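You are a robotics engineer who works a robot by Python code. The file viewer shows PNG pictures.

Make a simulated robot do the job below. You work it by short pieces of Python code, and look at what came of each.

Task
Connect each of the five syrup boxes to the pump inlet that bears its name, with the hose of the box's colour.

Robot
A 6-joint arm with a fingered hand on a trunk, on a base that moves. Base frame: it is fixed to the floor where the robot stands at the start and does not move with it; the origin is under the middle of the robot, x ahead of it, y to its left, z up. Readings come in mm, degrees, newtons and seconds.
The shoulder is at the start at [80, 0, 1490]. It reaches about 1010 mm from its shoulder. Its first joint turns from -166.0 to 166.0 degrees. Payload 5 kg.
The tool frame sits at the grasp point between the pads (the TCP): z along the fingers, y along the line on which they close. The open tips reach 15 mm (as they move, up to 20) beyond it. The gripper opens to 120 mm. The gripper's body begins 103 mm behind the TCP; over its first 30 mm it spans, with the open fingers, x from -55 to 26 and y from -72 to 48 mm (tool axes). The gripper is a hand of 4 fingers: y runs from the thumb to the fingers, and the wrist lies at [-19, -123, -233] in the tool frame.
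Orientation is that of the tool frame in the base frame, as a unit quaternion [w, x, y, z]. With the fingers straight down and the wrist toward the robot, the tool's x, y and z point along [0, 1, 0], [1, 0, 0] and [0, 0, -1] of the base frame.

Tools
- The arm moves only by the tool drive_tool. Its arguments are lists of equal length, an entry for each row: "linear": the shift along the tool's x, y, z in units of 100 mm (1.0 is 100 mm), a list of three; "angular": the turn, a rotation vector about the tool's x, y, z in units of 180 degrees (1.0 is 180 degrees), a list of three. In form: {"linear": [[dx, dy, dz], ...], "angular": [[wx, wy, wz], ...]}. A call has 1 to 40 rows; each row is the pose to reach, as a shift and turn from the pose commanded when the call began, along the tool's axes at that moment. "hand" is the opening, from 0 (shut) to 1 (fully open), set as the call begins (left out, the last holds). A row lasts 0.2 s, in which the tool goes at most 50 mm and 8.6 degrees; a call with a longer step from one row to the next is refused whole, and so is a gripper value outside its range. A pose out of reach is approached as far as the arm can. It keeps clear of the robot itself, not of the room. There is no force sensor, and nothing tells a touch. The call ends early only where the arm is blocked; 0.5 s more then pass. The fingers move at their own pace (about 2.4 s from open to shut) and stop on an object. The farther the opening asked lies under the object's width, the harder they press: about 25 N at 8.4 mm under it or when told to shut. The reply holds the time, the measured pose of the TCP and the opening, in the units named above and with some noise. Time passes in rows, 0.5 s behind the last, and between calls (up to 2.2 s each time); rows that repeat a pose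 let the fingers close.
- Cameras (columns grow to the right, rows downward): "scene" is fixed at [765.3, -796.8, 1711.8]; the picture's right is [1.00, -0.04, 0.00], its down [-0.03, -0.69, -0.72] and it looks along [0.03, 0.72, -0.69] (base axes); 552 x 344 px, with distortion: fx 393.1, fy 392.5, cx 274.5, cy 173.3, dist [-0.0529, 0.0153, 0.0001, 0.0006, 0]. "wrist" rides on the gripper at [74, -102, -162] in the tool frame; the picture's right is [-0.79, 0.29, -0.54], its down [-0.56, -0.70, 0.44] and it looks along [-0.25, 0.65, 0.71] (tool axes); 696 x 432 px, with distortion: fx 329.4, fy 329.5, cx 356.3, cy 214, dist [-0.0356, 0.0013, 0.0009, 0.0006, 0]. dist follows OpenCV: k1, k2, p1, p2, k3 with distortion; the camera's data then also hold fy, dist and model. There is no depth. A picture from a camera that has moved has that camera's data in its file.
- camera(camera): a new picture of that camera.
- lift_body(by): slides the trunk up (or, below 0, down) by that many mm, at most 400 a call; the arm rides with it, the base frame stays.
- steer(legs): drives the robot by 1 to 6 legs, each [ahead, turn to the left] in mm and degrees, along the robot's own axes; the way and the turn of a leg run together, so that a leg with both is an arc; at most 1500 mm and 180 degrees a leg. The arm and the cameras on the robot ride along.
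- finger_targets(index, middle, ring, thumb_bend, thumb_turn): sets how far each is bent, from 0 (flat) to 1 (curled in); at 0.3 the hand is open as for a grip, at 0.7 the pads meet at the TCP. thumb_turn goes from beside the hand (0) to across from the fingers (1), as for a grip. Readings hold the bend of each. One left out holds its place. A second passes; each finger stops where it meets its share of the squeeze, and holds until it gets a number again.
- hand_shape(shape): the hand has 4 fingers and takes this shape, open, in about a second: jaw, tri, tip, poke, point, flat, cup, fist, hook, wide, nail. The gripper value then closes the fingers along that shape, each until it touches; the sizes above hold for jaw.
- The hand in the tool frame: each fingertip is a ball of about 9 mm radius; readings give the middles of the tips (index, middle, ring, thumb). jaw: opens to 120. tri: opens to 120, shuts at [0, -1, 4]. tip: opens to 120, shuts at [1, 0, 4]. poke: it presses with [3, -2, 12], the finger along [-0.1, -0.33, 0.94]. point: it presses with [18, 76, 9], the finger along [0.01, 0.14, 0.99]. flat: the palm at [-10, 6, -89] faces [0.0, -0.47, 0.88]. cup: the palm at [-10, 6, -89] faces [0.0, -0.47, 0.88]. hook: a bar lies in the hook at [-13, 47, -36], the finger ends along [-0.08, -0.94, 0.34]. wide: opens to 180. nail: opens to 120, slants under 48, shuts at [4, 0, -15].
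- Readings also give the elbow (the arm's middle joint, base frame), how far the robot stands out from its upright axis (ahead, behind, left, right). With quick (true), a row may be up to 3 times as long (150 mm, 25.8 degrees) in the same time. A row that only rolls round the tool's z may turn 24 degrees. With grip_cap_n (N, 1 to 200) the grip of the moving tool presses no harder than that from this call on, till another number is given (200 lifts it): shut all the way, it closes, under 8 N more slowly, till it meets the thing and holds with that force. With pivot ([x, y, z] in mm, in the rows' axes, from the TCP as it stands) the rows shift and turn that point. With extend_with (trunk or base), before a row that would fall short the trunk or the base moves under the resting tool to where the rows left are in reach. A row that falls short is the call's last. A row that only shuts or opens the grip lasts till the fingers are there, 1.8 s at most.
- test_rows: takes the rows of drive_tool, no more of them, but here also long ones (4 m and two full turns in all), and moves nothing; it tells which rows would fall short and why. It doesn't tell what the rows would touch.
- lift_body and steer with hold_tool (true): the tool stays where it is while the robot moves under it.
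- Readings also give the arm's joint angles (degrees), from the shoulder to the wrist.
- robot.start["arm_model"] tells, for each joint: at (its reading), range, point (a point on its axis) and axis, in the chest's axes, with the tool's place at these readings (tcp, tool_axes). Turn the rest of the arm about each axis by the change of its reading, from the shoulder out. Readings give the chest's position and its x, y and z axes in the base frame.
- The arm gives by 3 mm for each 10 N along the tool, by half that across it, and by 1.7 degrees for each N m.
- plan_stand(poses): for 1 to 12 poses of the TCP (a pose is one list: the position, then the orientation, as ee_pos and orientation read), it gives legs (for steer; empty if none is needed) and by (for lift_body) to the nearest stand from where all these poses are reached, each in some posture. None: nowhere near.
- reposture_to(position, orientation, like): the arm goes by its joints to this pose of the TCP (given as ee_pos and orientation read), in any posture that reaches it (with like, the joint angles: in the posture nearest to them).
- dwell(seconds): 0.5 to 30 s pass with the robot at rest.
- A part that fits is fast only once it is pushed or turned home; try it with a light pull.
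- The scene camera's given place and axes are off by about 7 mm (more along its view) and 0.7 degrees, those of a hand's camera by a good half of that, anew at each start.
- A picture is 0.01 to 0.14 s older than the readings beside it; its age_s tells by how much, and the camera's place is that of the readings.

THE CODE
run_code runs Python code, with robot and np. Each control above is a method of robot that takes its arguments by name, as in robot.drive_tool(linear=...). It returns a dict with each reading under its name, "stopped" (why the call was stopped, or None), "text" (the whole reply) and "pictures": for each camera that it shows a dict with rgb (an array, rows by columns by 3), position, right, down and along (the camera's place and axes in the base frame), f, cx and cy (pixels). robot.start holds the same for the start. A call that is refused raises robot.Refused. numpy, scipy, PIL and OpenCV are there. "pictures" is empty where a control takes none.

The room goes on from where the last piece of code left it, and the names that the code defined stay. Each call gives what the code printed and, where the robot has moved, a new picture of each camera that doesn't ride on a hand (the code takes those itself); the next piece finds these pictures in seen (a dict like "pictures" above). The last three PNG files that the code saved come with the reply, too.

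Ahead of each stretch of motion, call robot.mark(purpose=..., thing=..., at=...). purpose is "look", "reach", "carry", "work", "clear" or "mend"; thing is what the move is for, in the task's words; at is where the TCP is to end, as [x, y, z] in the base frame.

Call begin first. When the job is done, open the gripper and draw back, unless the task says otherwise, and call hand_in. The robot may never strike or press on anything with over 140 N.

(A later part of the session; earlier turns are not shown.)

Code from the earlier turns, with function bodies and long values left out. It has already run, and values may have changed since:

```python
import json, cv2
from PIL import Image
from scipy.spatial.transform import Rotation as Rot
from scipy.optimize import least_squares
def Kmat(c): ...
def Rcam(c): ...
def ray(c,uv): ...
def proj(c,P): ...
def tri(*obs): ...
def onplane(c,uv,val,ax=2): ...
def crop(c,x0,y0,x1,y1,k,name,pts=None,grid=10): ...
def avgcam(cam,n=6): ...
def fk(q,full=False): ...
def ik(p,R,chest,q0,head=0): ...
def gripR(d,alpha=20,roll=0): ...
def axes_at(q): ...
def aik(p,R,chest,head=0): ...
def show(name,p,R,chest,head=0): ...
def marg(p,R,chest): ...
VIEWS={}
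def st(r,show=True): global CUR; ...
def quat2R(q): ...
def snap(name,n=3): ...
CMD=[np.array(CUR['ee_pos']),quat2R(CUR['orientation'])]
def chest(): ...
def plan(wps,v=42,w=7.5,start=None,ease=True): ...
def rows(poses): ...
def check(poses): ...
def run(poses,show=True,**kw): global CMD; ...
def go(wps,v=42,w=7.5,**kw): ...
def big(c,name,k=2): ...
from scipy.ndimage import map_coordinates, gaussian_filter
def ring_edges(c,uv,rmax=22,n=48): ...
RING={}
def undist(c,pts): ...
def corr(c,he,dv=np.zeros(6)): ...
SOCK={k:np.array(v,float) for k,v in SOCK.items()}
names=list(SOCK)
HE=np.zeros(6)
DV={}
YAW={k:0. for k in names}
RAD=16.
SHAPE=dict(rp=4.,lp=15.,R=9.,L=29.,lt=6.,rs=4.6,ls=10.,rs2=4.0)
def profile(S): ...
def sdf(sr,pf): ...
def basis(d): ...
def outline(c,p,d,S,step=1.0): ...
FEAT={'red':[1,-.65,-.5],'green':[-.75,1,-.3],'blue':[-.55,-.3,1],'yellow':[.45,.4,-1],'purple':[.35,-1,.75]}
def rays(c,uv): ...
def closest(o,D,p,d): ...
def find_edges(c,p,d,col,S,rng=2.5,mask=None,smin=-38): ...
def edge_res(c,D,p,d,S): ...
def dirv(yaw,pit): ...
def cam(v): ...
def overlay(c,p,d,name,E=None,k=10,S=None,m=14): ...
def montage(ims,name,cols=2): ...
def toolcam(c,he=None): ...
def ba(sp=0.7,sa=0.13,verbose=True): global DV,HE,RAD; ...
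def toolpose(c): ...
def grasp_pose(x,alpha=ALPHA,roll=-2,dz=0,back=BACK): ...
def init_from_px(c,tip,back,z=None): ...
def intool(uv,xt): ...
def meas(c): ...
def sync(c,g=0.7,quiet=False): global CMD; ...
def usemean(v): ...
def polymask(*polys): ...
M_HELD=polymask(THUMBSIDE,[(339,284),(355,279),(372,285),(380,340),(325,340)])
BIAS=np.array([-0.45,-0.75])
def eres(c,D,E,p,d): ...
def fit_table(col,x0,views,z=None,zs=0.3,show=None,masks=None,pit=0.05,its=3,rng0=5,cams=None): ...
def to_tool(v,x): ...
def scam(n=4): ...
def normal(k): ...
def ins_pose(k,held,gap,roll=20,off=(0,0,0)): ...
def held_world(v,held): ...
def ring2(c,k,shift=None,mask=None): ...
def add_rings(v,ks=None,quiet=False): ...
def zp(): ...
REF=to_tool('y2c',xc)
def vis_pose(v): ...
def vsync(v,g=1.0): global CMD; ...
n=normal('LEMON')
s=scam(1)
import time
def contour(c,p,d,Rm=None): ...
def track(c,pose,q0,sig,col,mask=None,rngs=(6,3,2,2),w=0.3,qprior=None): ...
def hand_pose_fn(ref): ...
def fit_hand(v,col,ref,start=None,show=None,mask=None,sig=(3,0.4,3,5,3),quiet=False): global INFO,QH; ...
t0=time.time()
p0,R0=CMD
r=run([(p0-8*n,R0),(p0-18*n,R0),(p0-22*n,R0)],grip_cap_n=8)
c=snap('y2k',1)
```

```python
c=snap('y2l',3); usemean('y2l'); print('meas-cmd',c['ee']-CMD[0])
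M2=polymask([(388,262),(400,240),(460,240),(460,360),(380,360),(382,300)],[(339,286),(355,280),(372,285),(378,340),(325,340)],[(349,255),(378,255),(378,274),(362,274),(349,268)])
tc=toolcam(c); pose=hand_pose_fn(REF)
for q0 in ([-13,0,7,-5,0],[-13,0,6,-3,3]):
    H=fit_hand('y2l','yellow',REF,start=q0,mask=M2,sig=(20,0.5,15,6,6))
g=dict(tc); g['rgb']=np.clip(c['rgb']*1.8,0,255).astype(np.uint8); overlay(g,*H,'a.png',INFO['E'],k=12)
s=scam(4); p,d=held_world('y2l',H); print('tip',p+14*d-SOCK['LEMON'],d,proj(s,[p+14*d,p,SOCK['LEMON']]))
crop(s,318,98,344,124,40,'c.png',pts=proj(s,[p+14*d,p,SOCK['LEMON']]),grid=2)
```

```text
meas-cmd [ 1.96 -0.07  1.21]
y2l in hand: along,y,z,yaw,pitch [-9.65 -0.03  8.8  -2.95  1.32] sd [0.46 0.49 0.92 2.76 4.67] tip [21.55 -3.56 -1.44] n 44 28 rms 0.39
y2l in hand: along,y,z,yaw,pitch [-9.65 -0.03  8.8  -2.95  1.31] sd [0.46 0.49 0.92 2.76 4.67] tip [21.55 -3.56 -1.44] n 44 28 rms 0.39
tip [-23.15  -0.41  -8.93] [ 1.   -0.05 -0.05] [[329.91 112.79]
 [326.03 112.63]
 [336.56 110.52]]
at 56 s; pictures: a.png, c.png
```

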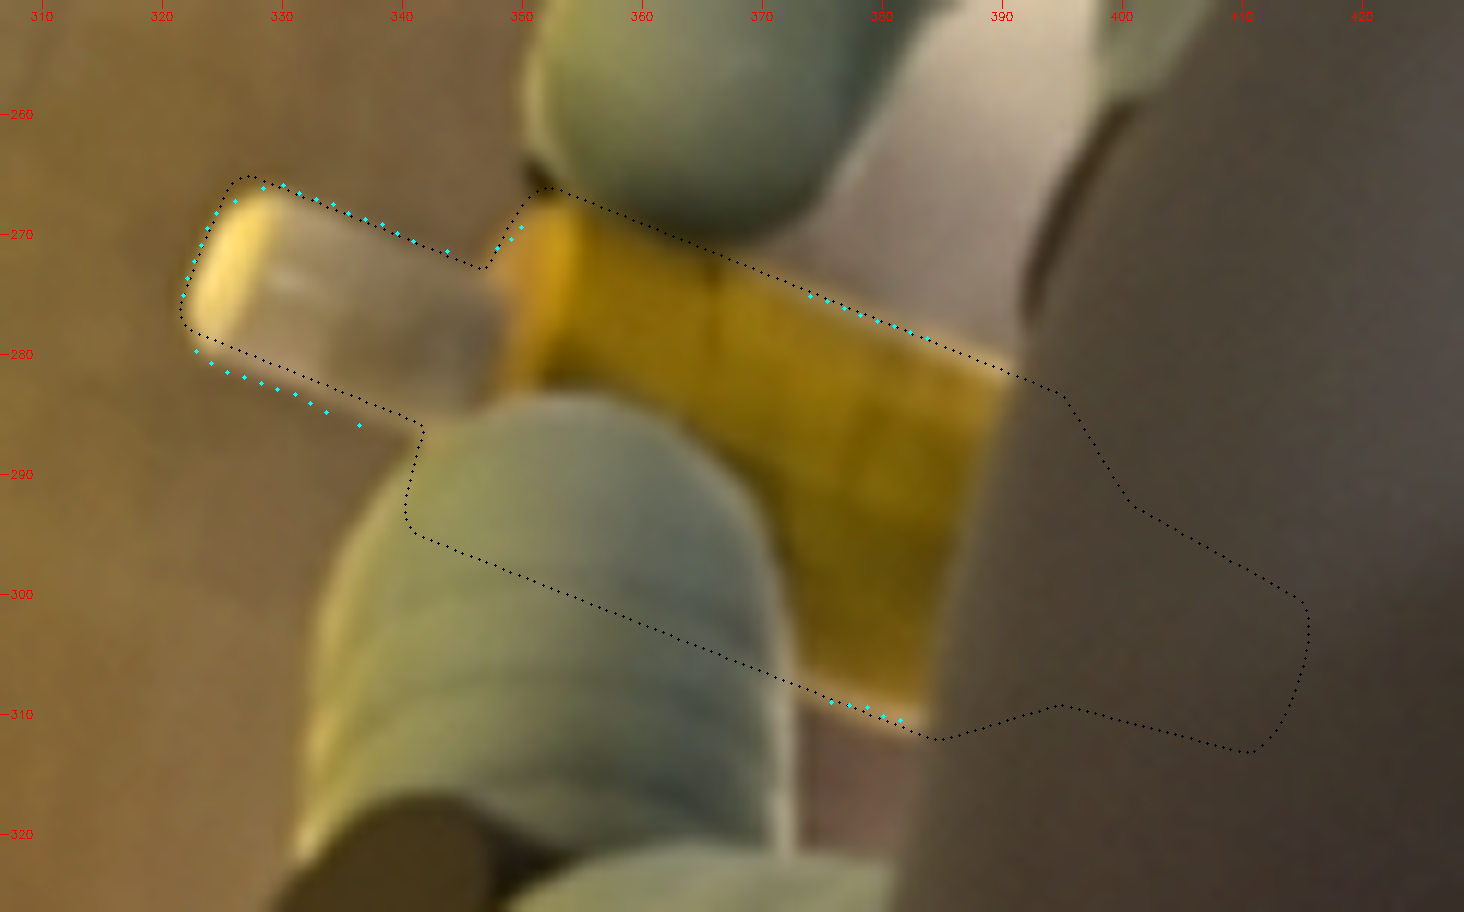

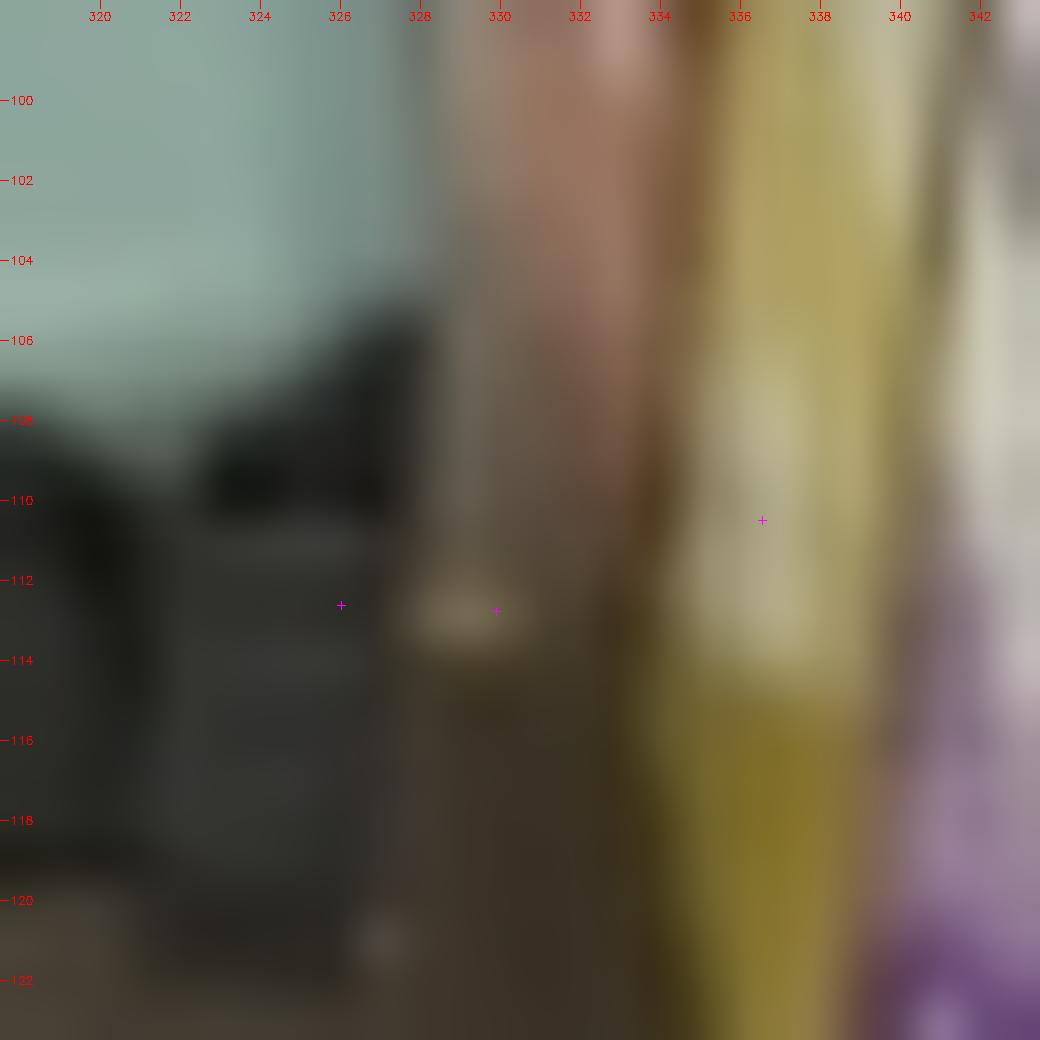

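```python
H=(H[0]+np.array([0,-0.4,0.2]),H[1]); REF2=H
ps=[ins_pose('LEMON',H,g,off=(0,0,dz)) for g,dz in ((19,-4),(14,0),(8,0),(3.5,0),(2.5,0))]
r=run(ps); c=snap('y2m',1); usemean('y2m'); print('meas-cmd',c['ee']-CMD[0])
H=fit_hand('y2m','yellow',REF2,mask=M2,sig=(1,0.3,1,2,2))
s=scam(2); p,d=held_world('y2m',H); print('tip',p+14*d-SOCK['LEMON'],d,proj(s,[p+14*d,p,SOCK['LEMON']]))
g=dict(toolcam(c)); g['rgb']=np.clip(c['rgb']*1.6,0,255).astype(np.uint8); overlay(g,*H,'a.png',INFO['E'],k=9,m=28)
crop(s,322,98,348,124,40,'c.png',pts=proj(s,[p+14*d,p,SOCK['LEMON']]),grid=2)
```

```text
t 59.3 stopped None ee [1016.4  347.1  896.8] err [0.87 0.47 0.08] [ 0.24  0.32 -0.09] w 10.4 tips [4.9, 12.6, -14.3] [3.3, -18.9, -16.9] q [9.7, 30.0, 0.0, 64.8, -21.1, -92.2, 123.9] chest z 1490.0
meas-cmd [0.22 0.63 0.31]
y2m in hand: along,y,z,yaw,pitch [ 0.03  0.1  -0.64 -0.43  0.22] sd [1.   0.28 0.64 1.9  1.97] tip [21.72 -4.08 -1.74] n 12 0 rms 0.39
tip [-2.21  0.51  0.76] [ 1.   -0.01 -0.01] [[335.95 110.27]
 [332.06 110.32]
 [336.56 110.52]]
at 61 s; pictures: scene, a.png, c.png
```

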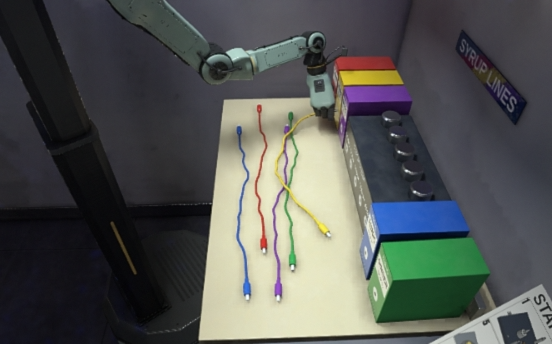

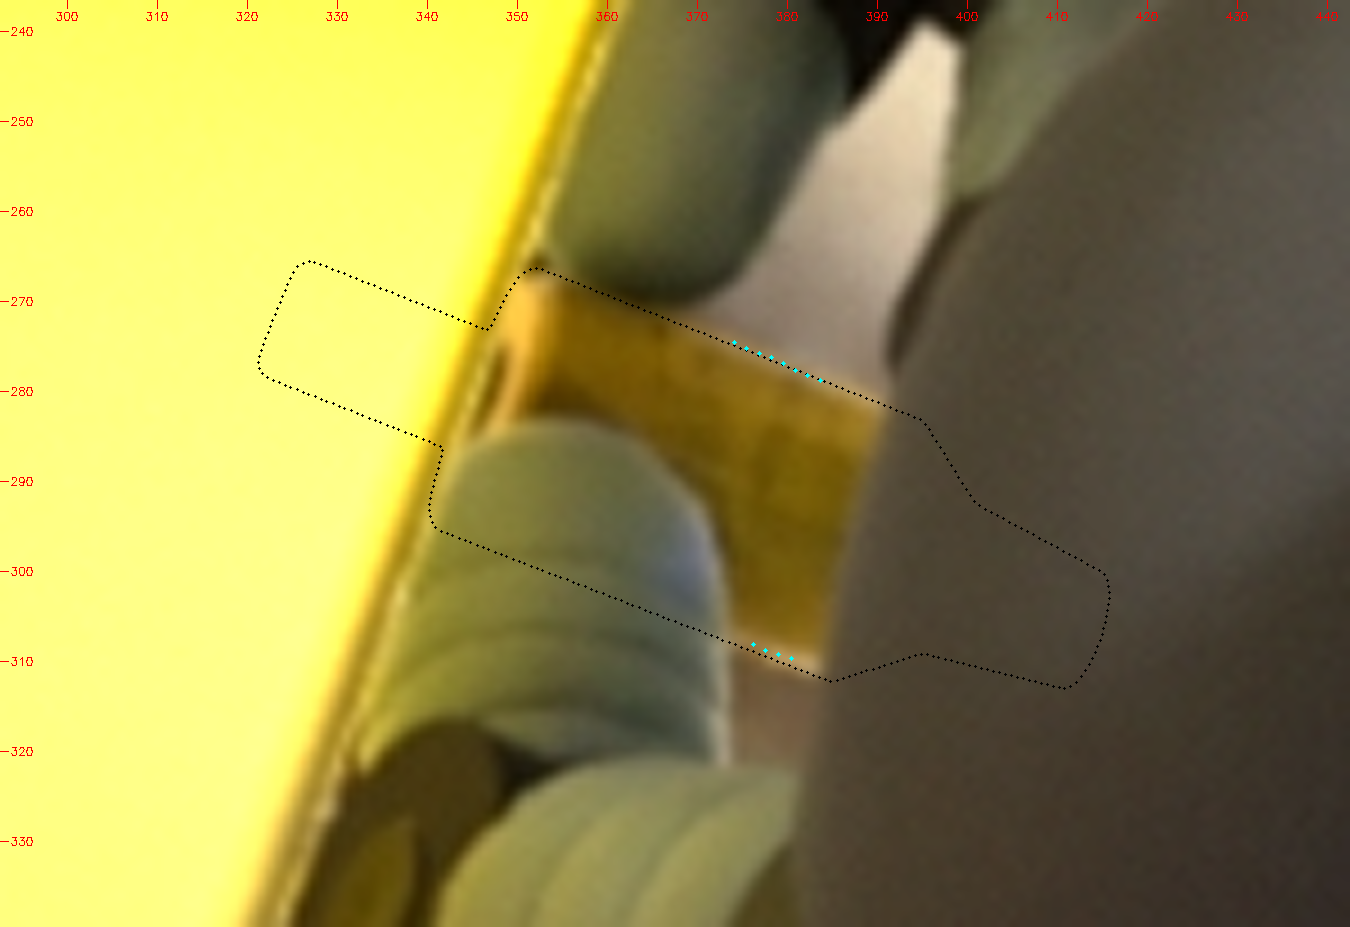

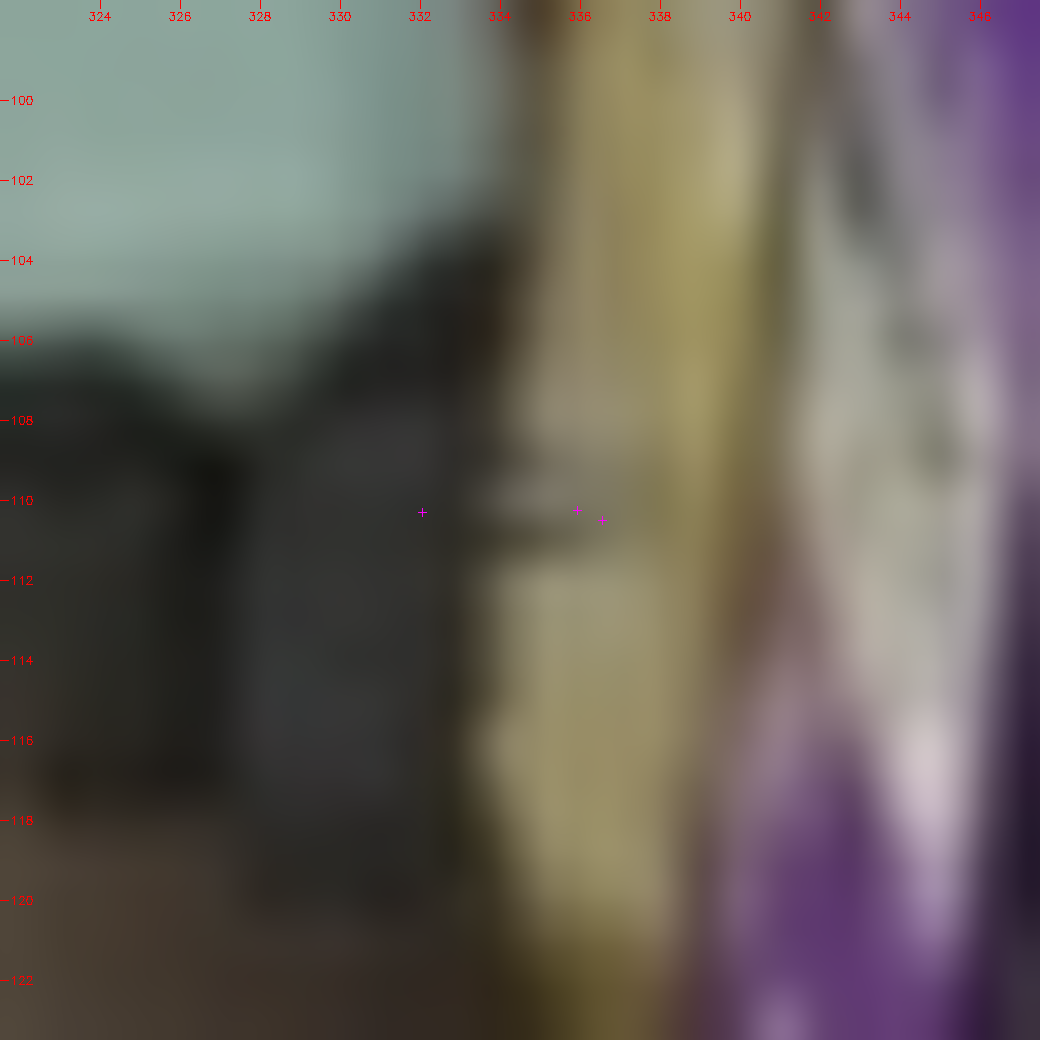

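```python
robot.mark(purpose='work',thing='yellow hose, plug into the LEMON box',at=ins_pose('LEMON',REF2,-10)[0].round().tolist())
OFF=(0,-0.6,-0.9)
ps=[ins_pose('LEMON',REF2,g,off=OFF) for g in (1.5,0,-2,-4.5,-7.5,-10.5)]
r=run(ps); print(r['fingertips']); c=snap('y2n',1); usemean('y2n'); print('meas-cmd',c['ee']-CMD[0])
s=scam(1); crop(s,300,95,348,130,22,'c.png',pts=proj(s,[SOCK['LEMON']]),grid=2)
montage([crop(VIEWS[v],440,270,580,380,6,None) for v in ('y2g','y2l','y2m','y2n')],'a.png')
```

```text
t 62.5 stopped None ee [1028.8  346.6  896.2] err [0.27 0.77 0.38] [ 0.24  0.32 -0.09] w 8.3 tips [6.2, 8.9, -15.6] [3.6, -14.6, -18.1] q [10.4, 32.2, 0.0, 61.0, -21.0, -90.5, 123.9] chest z 1490.0
[[6.2, 8.9, -15.6], [-11.5, -3.7, -64.3], [-33.3, -5.3, -74.0], [3.6, -14.6, -18.1]]
meas-cmd [0.13 0.57 0.55]
at 63 s; pictures: scene, c.png, a.png
```

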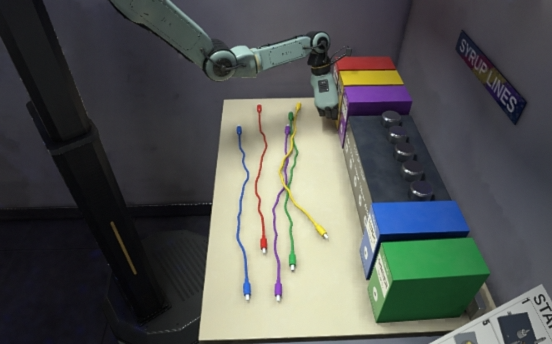

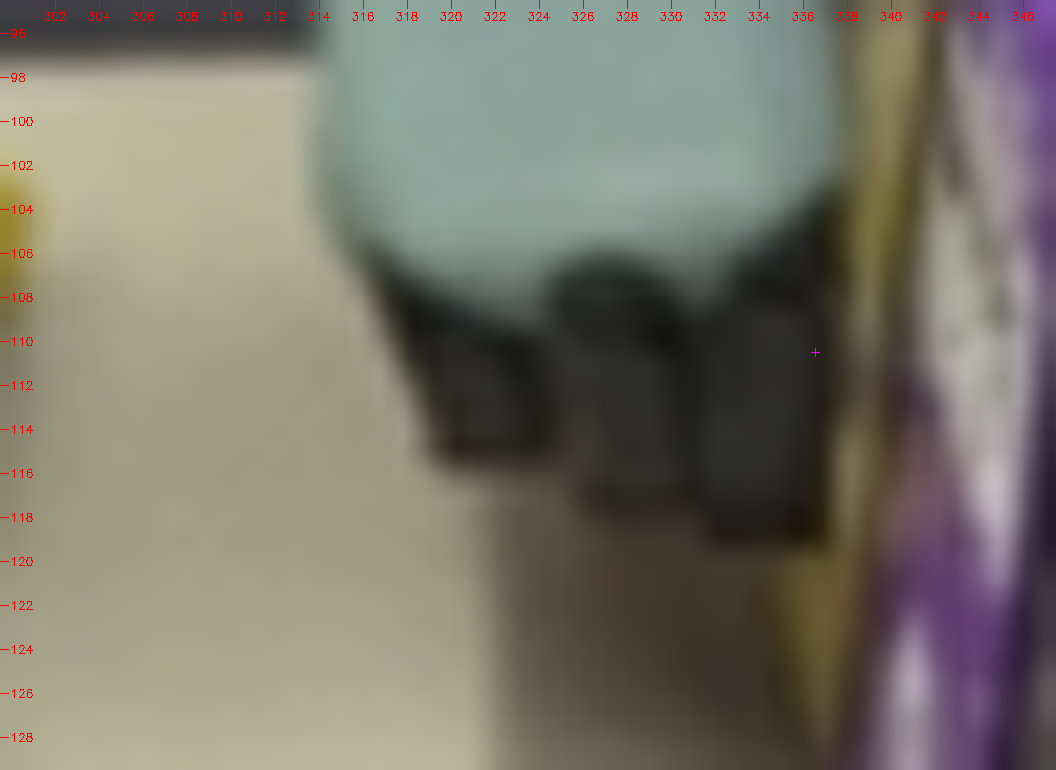

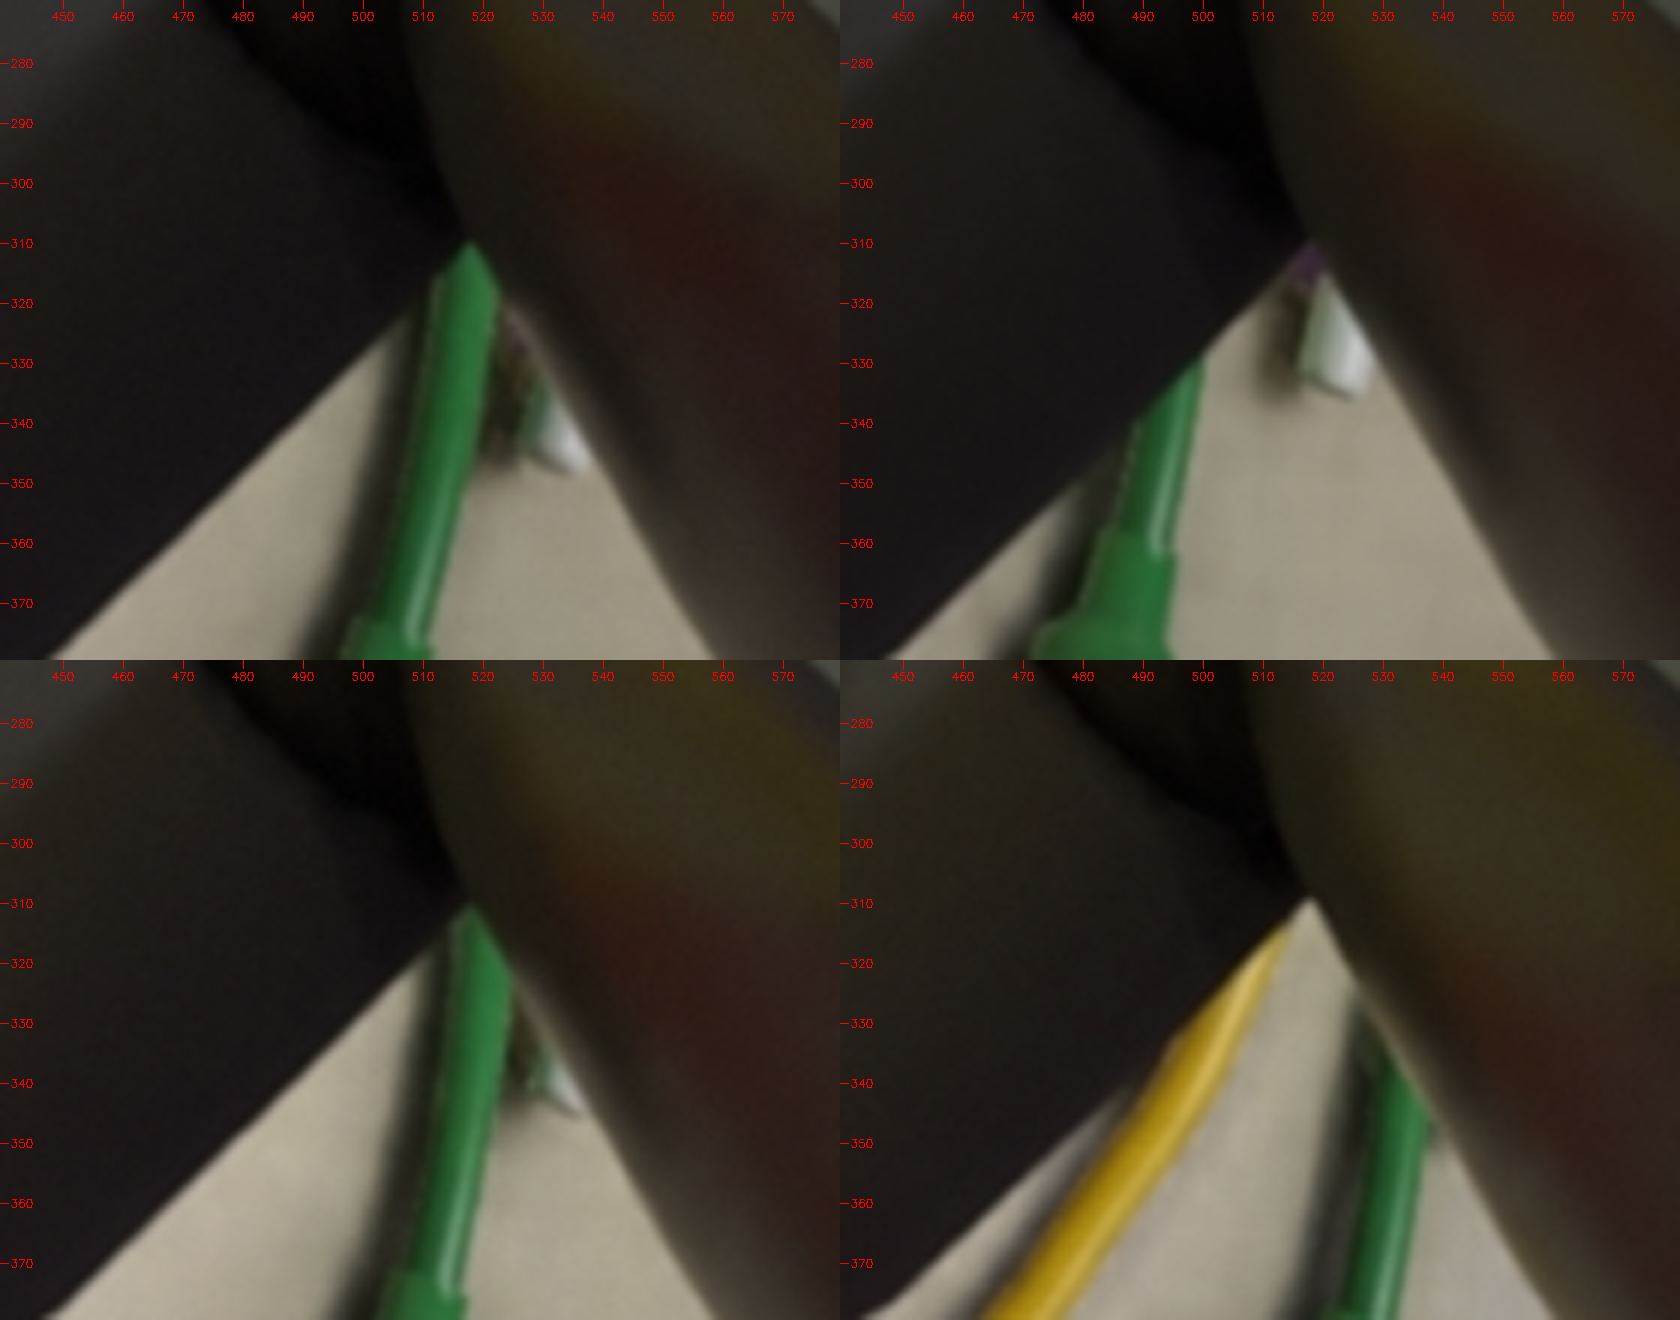

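```python
s=scam(4); crop(s,265,90,325,150,16,'a.png',grid=5); crop(VIEWS['y2d'],158,100,216,148,18,'b.png',grid=5)
c=snap('y2o',2); big(c,'c.png')
```

```text
at 63 s; pictures: a.png, b.png, c.png
```

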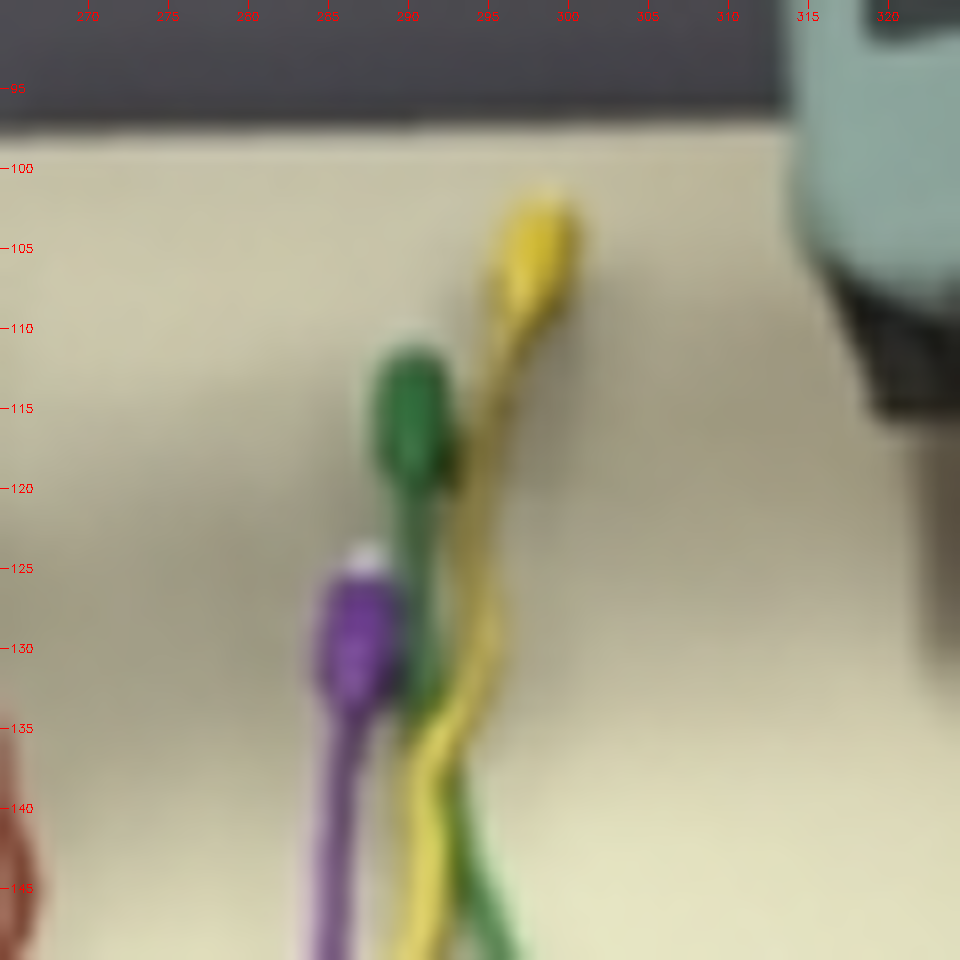

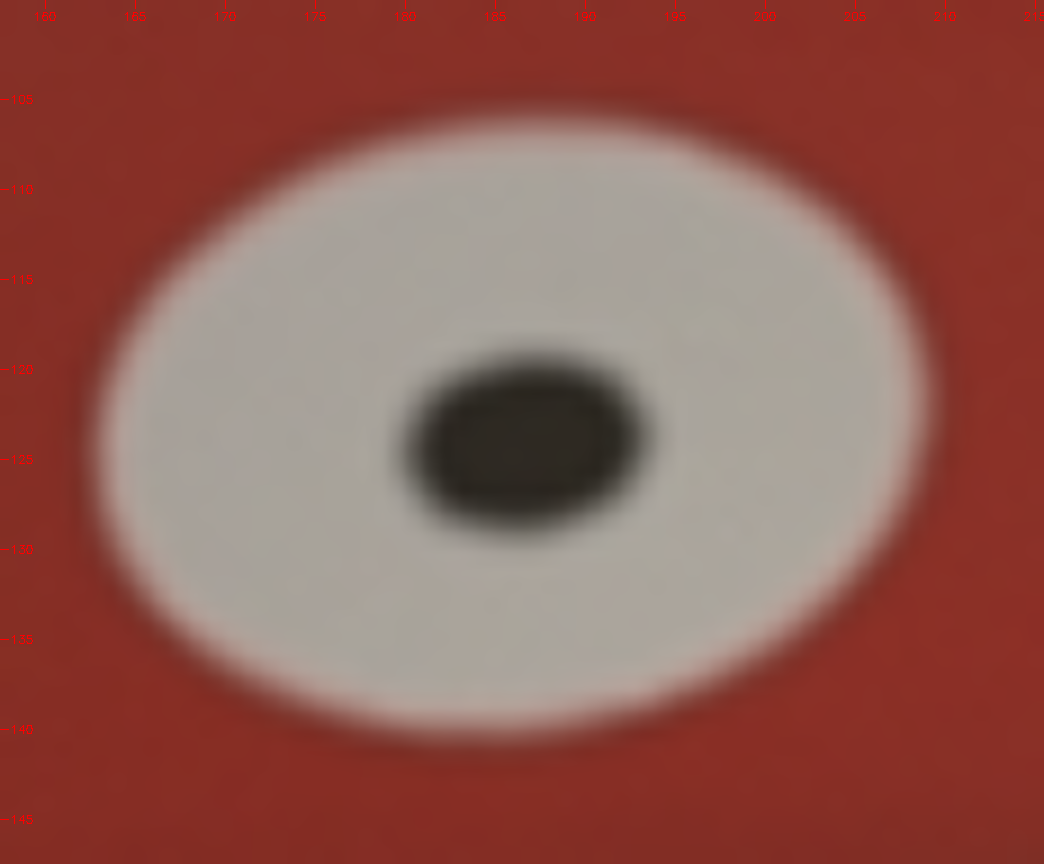

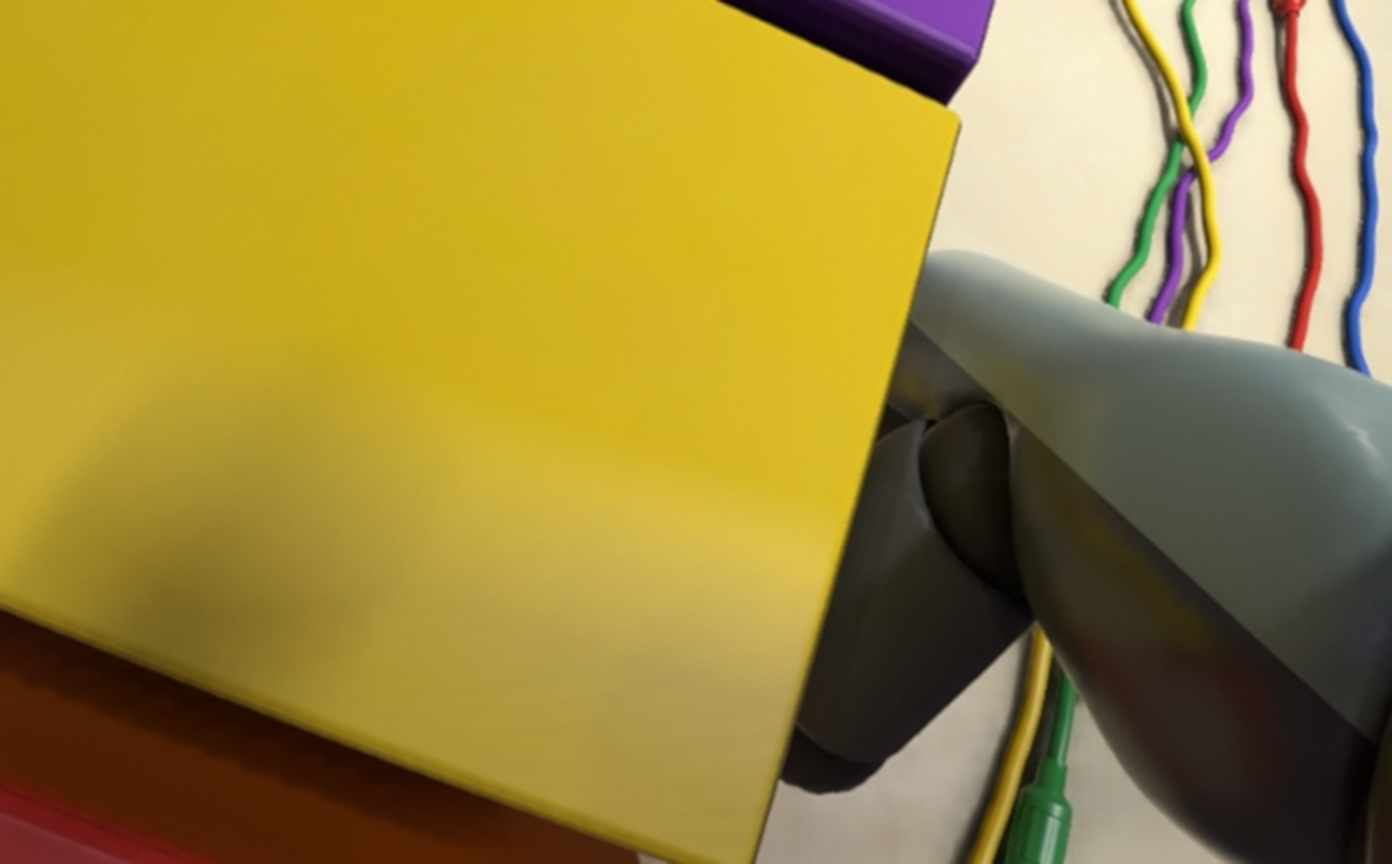

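```python
def scene_plug(s,ctr,tail):
    A=onplane(s,ctr,zp()); B=onplane(s,tail,zp()-2); d=(A-B); yaw=np.degrees(np.arctan2(d[1],d[0])); return np.r_[A+15*dirv(yaw,0),yaw,0]
PINCH=np.array([4.3,-1.7,-15.6]); ALPHA=22; BACK=19
def grasp_pose(x,alpha=None,roll=-1,dz=0,back=None):
    d=dirv(x[3],0); R=gripR(d,ALPHA if alpha is None else alpha,roll); return x[:3]-(back or BACK)*d-R@PINCH+[0,0,dz],R
def table_fit(v,col,x0,mask=None,rngs=(9,6,3,2,2),show=None,zs=0.05):
    x0=np.array(x0,float); x0[2]=zp(); pose=lambda q:(x0[:3]+q[:3],dirv(x0[3]+q[3],0))
    c=cam(v); q,info=track(c,pose,np.zeros(4),(20,20,zs,20),col,mask,rngs); x=np.r_[x0[:3]+q[:3],x0[3]+q[3],0]
    print(v,col,x,'moved',q,'n',info['n'],info['npin'],'rms',round(info['rms'],2))
    if show: overlay(c,x[:3],dirv(*x[3:]),show,info['E'],k=8,m=25)
    return x
def local_fix(v,ks=None,sp=0.6,sa=0.12,quiet=False):
    "refine this view's camera pose on the socket rings it sees"
    usemean(v); DV.pop(v,None); add_rings(v,ks,quiet); ob=[(k,undist(VIEWS[v],RING[v,k][1][::3])) for k in names if (v,k) in RING]
    if not ob: return
    R0=Rcam(VIEWS[v]); o0=VIEWS[v]['position']; pj=lambda Y:Y[:,:2]/Y[:,2:]
    def f(dv):
        x=HE+dv; o=o0+R0.T@x[:3]; Rm=Rot.from_rotvec(np.radians(x[3:])).as_matrix().T@R0; res=[dv[:3]/sp,dv[3:]/sa]
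        for k,u in ob:
            s=SOCK[k]; n=dirv(YAW[k],0); d=np.c_[u,np.ones(len(u))]@Rm; X=o+d*(((s-o)@n)/(d@n))[:,None]-s; rr=np.linalg.norm(X,axis=1); e=X/rr[:,None]; Xc=(s+X-o)@Rm.T
            a=pj(Xc+e@Rm.T*.01)-pj(Xc); b=pj(Xc+np.cross(n,e)@Rm.T*.01)-pj(Xc); res.append((rr-RAD)*np.abs(a[:,0]*b[:,1]-a[:,1]*b[:,0])/np.linalg.norm(b,axis=1)*32940/0.4)
        return np.concatenate(res)
    DV[v]=least_squares(f,np.zeros(6),method='lm').x
    if not quiet: print(' DV',DV[v])
x=scene_plug(s,(298.2,105.6),(296,112)); print(x)
gp,gR=grasp_pose(x); robot.mark(purpose='mend',thing='yellow hose, fallen far plug',at=gp.round().tolist())
p0,R0=CMD
ps=plan([(p0+[-35,0,6],R0),(gp+[0,-5,36],gR)],v=30); check(ps)
r=run(ps,hand=0.26,grip_cap_n=25); c=snap('y3a',2); local_fix('y3a')
M_PRE=polymask([(381,268),(400,240),(460,240),(460,380),(376,380),(378,300)],[(329,312),(340,295),(352,290),(366,294),(375,312),(376,380),(315,380)])
x=table_fit('y3a','yellow',x,M_PRE,show='a.png'); big(c,'b.png')
```

```text
[917.08 464.14 859.26  73.04   0.  ]
13 rows; q min [  1.   5.  67. -25. -95.  62.] max [ 10.  29.  94. -19. -57. 123.] end [  1.   5.  91. -19. -57.  62.]
t 66.1 stopped None ee [914.9 443.6 877.4] err [ 0.93  1.44 -1.82] [-0.21  0.33  0.09] w 30.4 tips [3.9, 23.5, -14.4] [3.4, -26.4, -15.8] q [1.2, 5.4, 0.0, 90.8, -19.3, -57.4, 62.0] chest z 1490.0
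 rings y3a COLA[-1.1  1.1]/0.06
 DV [ 0.46 -0.43 -0.14  0.08  0.08  0.02]
y3a yellow [915.27 465.68 859.26  74.49   0.  ] moved [-1.81  1.54 -0.    1.45] n 74 31 rms 0.34
at 66 s; pictures: scene, a.png, b.png
```

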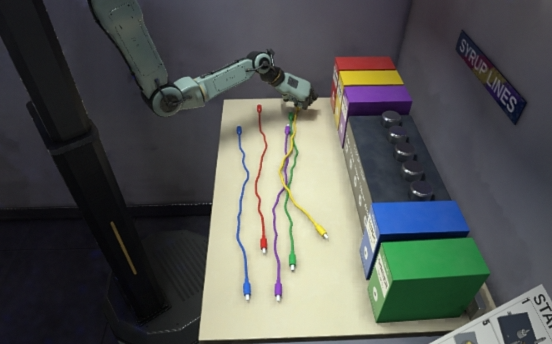

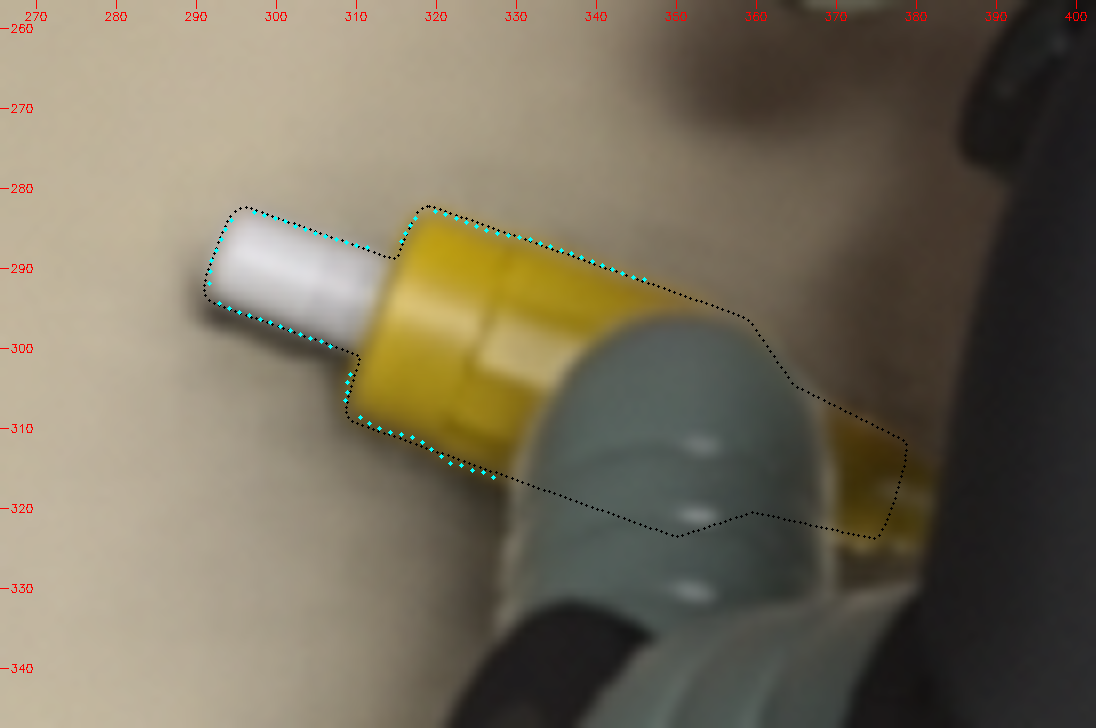

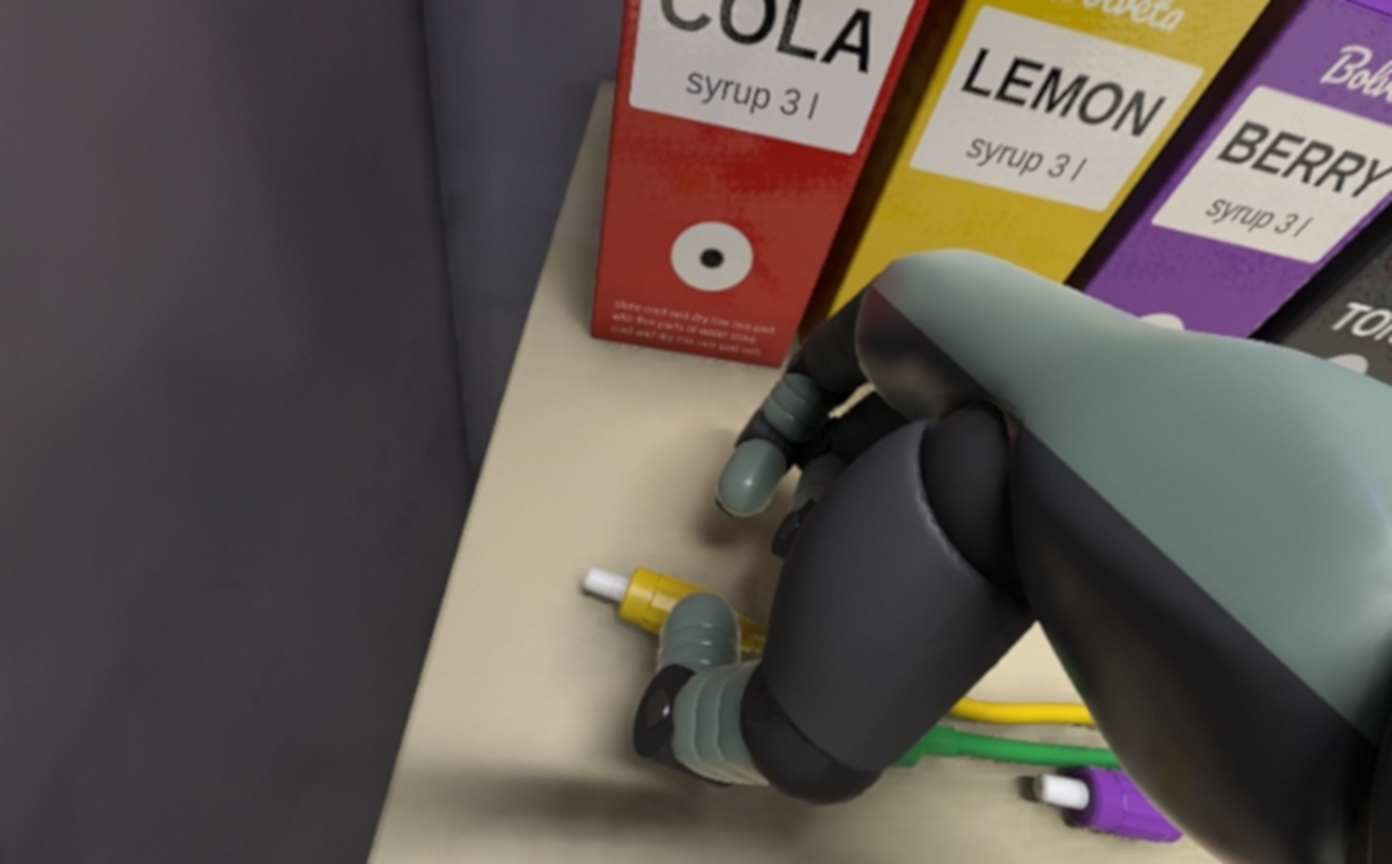

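```python
vsync('y3a',0.7)
gp,gR=grasp_pose(x,dz=-2.5)
r=go([(gp+[0,0,10],gR),(gp,gR)],v=18); print(r['fingertips'])
r=run([tuple(CMD)],hand=0.0,grip_cap_n=7); print(r['fingertips']); c=snap('y3b',1); local_fix('y3b')
xc=table_fit('y3b','yellow',x,M_HELD,show='a.png'); REF=to_tool('y3b',xc); print(REF,'pinch',REF[0]-19*REF[1])
```

```text
vsync [ 0.7   1.09 -0.63] [-0.21  0.18 -0.09]
t 67.3 stopped None ee [914.2 449.4 844.9] err [1.61 0.77 4.18] [ 0.18 -0.12 -0.18] w 30.5 tips [3.9, 23.5, -14.4] [3.5, -25.7, -16.9] q [0.9, 5.7, 0.0, 84.4, -20.0, -51.0, 63.4] chest z 1490.1
[[3.9, 23.5, -14.4], [-11.3, -4.9, -55.7], [-32.8, -8.3, -66.7], [3.5, -25.7, -16.9]]
t 68.4 stopped None ee [914.  449.6 844.7] err [1.41 0.97 3.98] [ 0.18 -0.12 -0.18] w 14.4 tips [5.3, 14.3, -13.4] [2.5, -20.2, -17.2] q [0.9, 5.7, 0.0, 84.3, -20.1, -51.0, 63.5] chest z 1488.8
[[5.3, 14.3, -13.4], [-11.3, -4.9, -55.7], [-32.8, -8.3, -66.7], [2.5, -20.2, -17.2]]
 rings y3b COLA[-0.4 -0.3]/0.05
 DV [ 0.17  0.12 -0.09 -0.02  0.03  0.01]
y3b yellow [914.46 466.   859.26  75.05   0.  ] moved [-0.81  0.32 -0.    0.56] n 79 31 rms 0.37
(array([20.61, -3.25, -7.25]), array([ 0.93, -0.01,  0.38])) pinch [  3.01  -2.99 -14.41]
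at 68 s; pictures: scene, a.png
```

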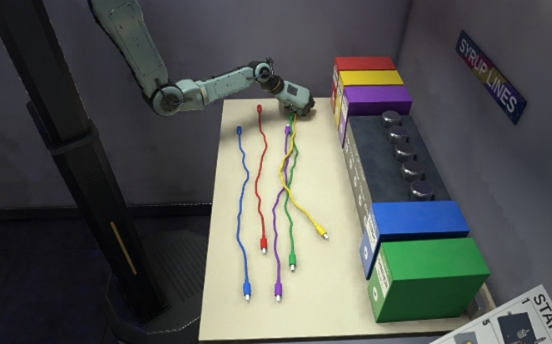

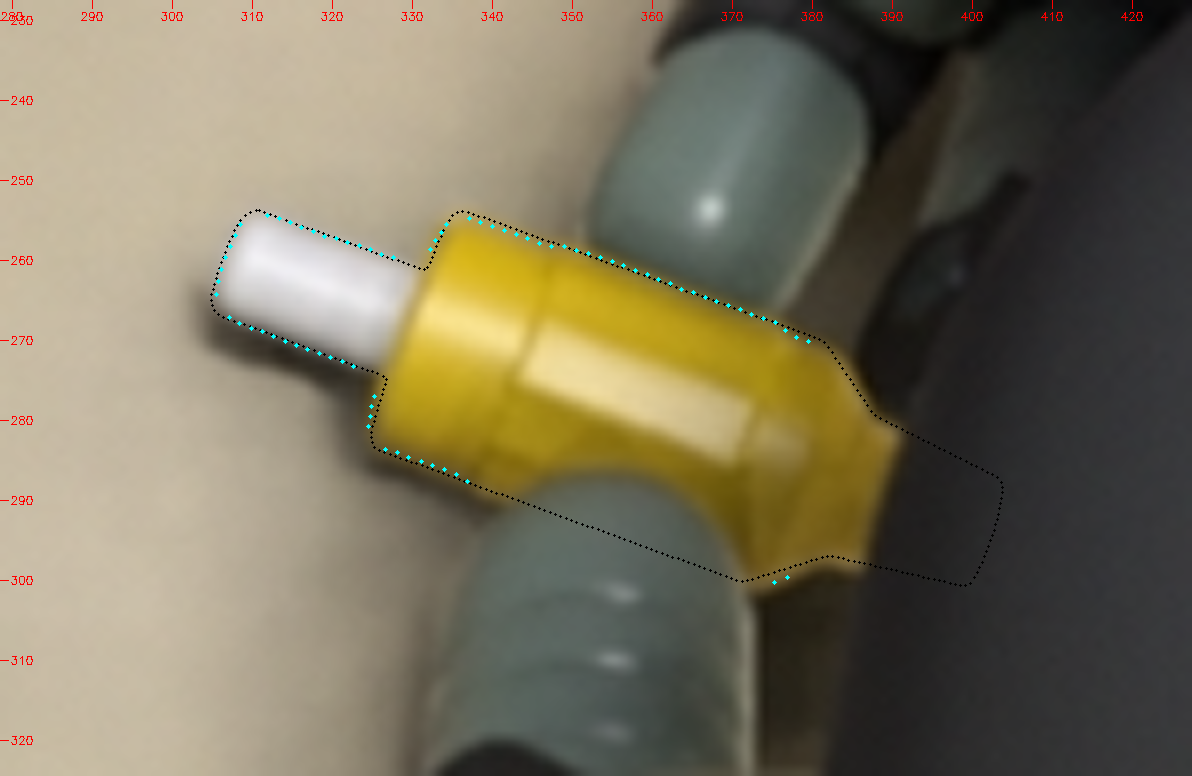

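```python
def report(v,k,H):
    p,d=held_world(v,H); e=p+14*d-SOCK[k]; n=normal(k); a=np.cross([0,0,1],n); out=np.array([e@n,e@a,e[2]])
    print(f' {v} tip rel socket (in,left,up)',out,'yaw,pitch',np.degrees([np.arcsin(d@a),np.arcsin(d[2])])); return out
def sockview(v,k,H,name,gain=1.3,box=(262,215,392,310),kk=9):
    c=cam(v); g=dict(c); g['rgb']=np.clip(c['rgb']*gain,0,255).astype(np.uint8); th=np.arange(16)*np.pi/8; a,b=basis(normal(k)); cir=np.outer(np.cos(th),a)+np.outer(np.sin(th),b)
    im=crop(g,*box,kk,None); x0,y0=box[:2]
    for q in np.r_[proj(c,SOCK[k]+RAD*cir),proj(c,SOCK[k]+4.7*cir[::2])]: cv2.circle(im,(int((q[0]-x0+.5)*kk),int((q[1]-y0+.5)*kk)),2,(255,0,255),-1)
    for q in outline(toolcam(c),*H,SHAPE,1.5)[0]: cv2.circle(im,(int((q[0]-x0+.5)*kk),int((q[1]-y0+.5)*kk)),1,(0,255,255),-1)
    if name: Image.fromarray(im).save(name)
    return im
def sceneview(s,v,k,H,name,kk=36):
    p,d=held_world(v,H); u=proj(s,SOCK[k]).astype(int); print(' scene px tip,socket',proj(s,p+14*d),proj(s,SOCK[k]))
    return crop(s,u[0]-16,u[1]-11,u[0]+8,u[1]+12,kk,name,pts=proj(s,[p+14*d,p,SOCK[k]]),grid=2)
K='LEMON'; ROLL=20
robot.mark(purpose='carry',thing='yellow hose, far plug to the LEMON box',at=ins_pose(K,REF,2)[0].round().tolist())
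p0,R0=CMD
ps=[(p0+[0,0,4],R0),(p0+[0,0,13],R0)]
ps+=plan([(p0+[6,-12,42],gripR(dirv(62,0),22,2)),ins_pose(K,REF,42,ROLL),ins_pose(K,REF,25,ROLL)],v=28,w=8.2,start=ps[-1]); check(ps)
t0=time.time()
run(ps,grip_cap_n=10); snap('y3c',1); local_fix('y3c'); H=fit_hand('y3c','yellow',REF); report('y3c',K,H); vsync('y3c'); H1=H
run([ins_pose(K,H,g,ROLL) for g in (19,11,5,2.5)]); snap('y3d',1); s=scam(1); local_fix('y3d'); H=fit_hand('y3d','yellow',REF,start=QH); report('y3d',K,H)
montage([sockview('y3c',K,H1,None,box=(240,200,392,310),kk=6),sockview('y3d',K,H,None,kk=7)],'a.png'); sceneview(s,'y3d',K,H,'b.png');
```

```text
14 rows; q min [ -1.   6.  75. -28. -91.  62.] max [  6.  22.  90. -19. -51. 129.] end [  6.  22.  75. -25. -90. 129.]
t 71.8 stopped None ee [982.7 349.  889.6] err [-0.52 -0.81 -0.18] [ 0.06  0.03 -0.04] w 10.8 tips [4.7, 13.3, -14.3] [3.3, -18.8, -16.8] q [6.6, 21.4, 0.0, 75.8, -24.6, -90.4, 128.2] chest z 1488.2
 rings y3c LEMON[1.2 0. ]/0.06 BERRY[ 1.2 -0.2]/0.09
 DV [-0.39 -0.07 -0.   -0.02 -0.09 -0.04]
y3c in hand: along,y,z,yaw,pitch [-0.35 -0.06  2.48 -5.24  2.27] sd [0.31 0.38 0.69 1.53 2.43] tip [31.72 -6.1   1.18] n 78 31 rms 0.36
 y3c tip rel socket (in,left,up) [-25.79   2.66  -1.83] yaw,pitch [ 5.78 -0.37]
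vsync [-0.32 -1.11  0.67] [0.04 0.03 0.1 ]
t 73.7 stopped None ee [1006.7  348.   891.4] err [ 0.44 -0.64 -0.68] [ 0.19 -0.23  0.08] w 10.8 tips [4.7, 13.3, -14.3] [3.2, -18.8, -15.2] q [6.9, 25.9, 0.0, 68.7, -25.4, -90.0, 134.4] chest z 1488.2
 rings y3d (LEMON no 0.22 32)
y3d in hand: along,y,z,yaw,pitch [ 0.66 -0.13  4.1  -6.56  2.2 ] sd [0.3  0.38 0.68 1.52 2.41] tip [31.98 -6.95  3.02] n 81 31 rms 0.25
 y3d tip rel socket (in,left,up) [-1.15  1.13 -1.18] yaw,pitch [1.2  0.78]
 scene px tip,socket [336.16 110.61] [336.56 110.52]
at 74 s; pictures: scene, a.png, b.png
```

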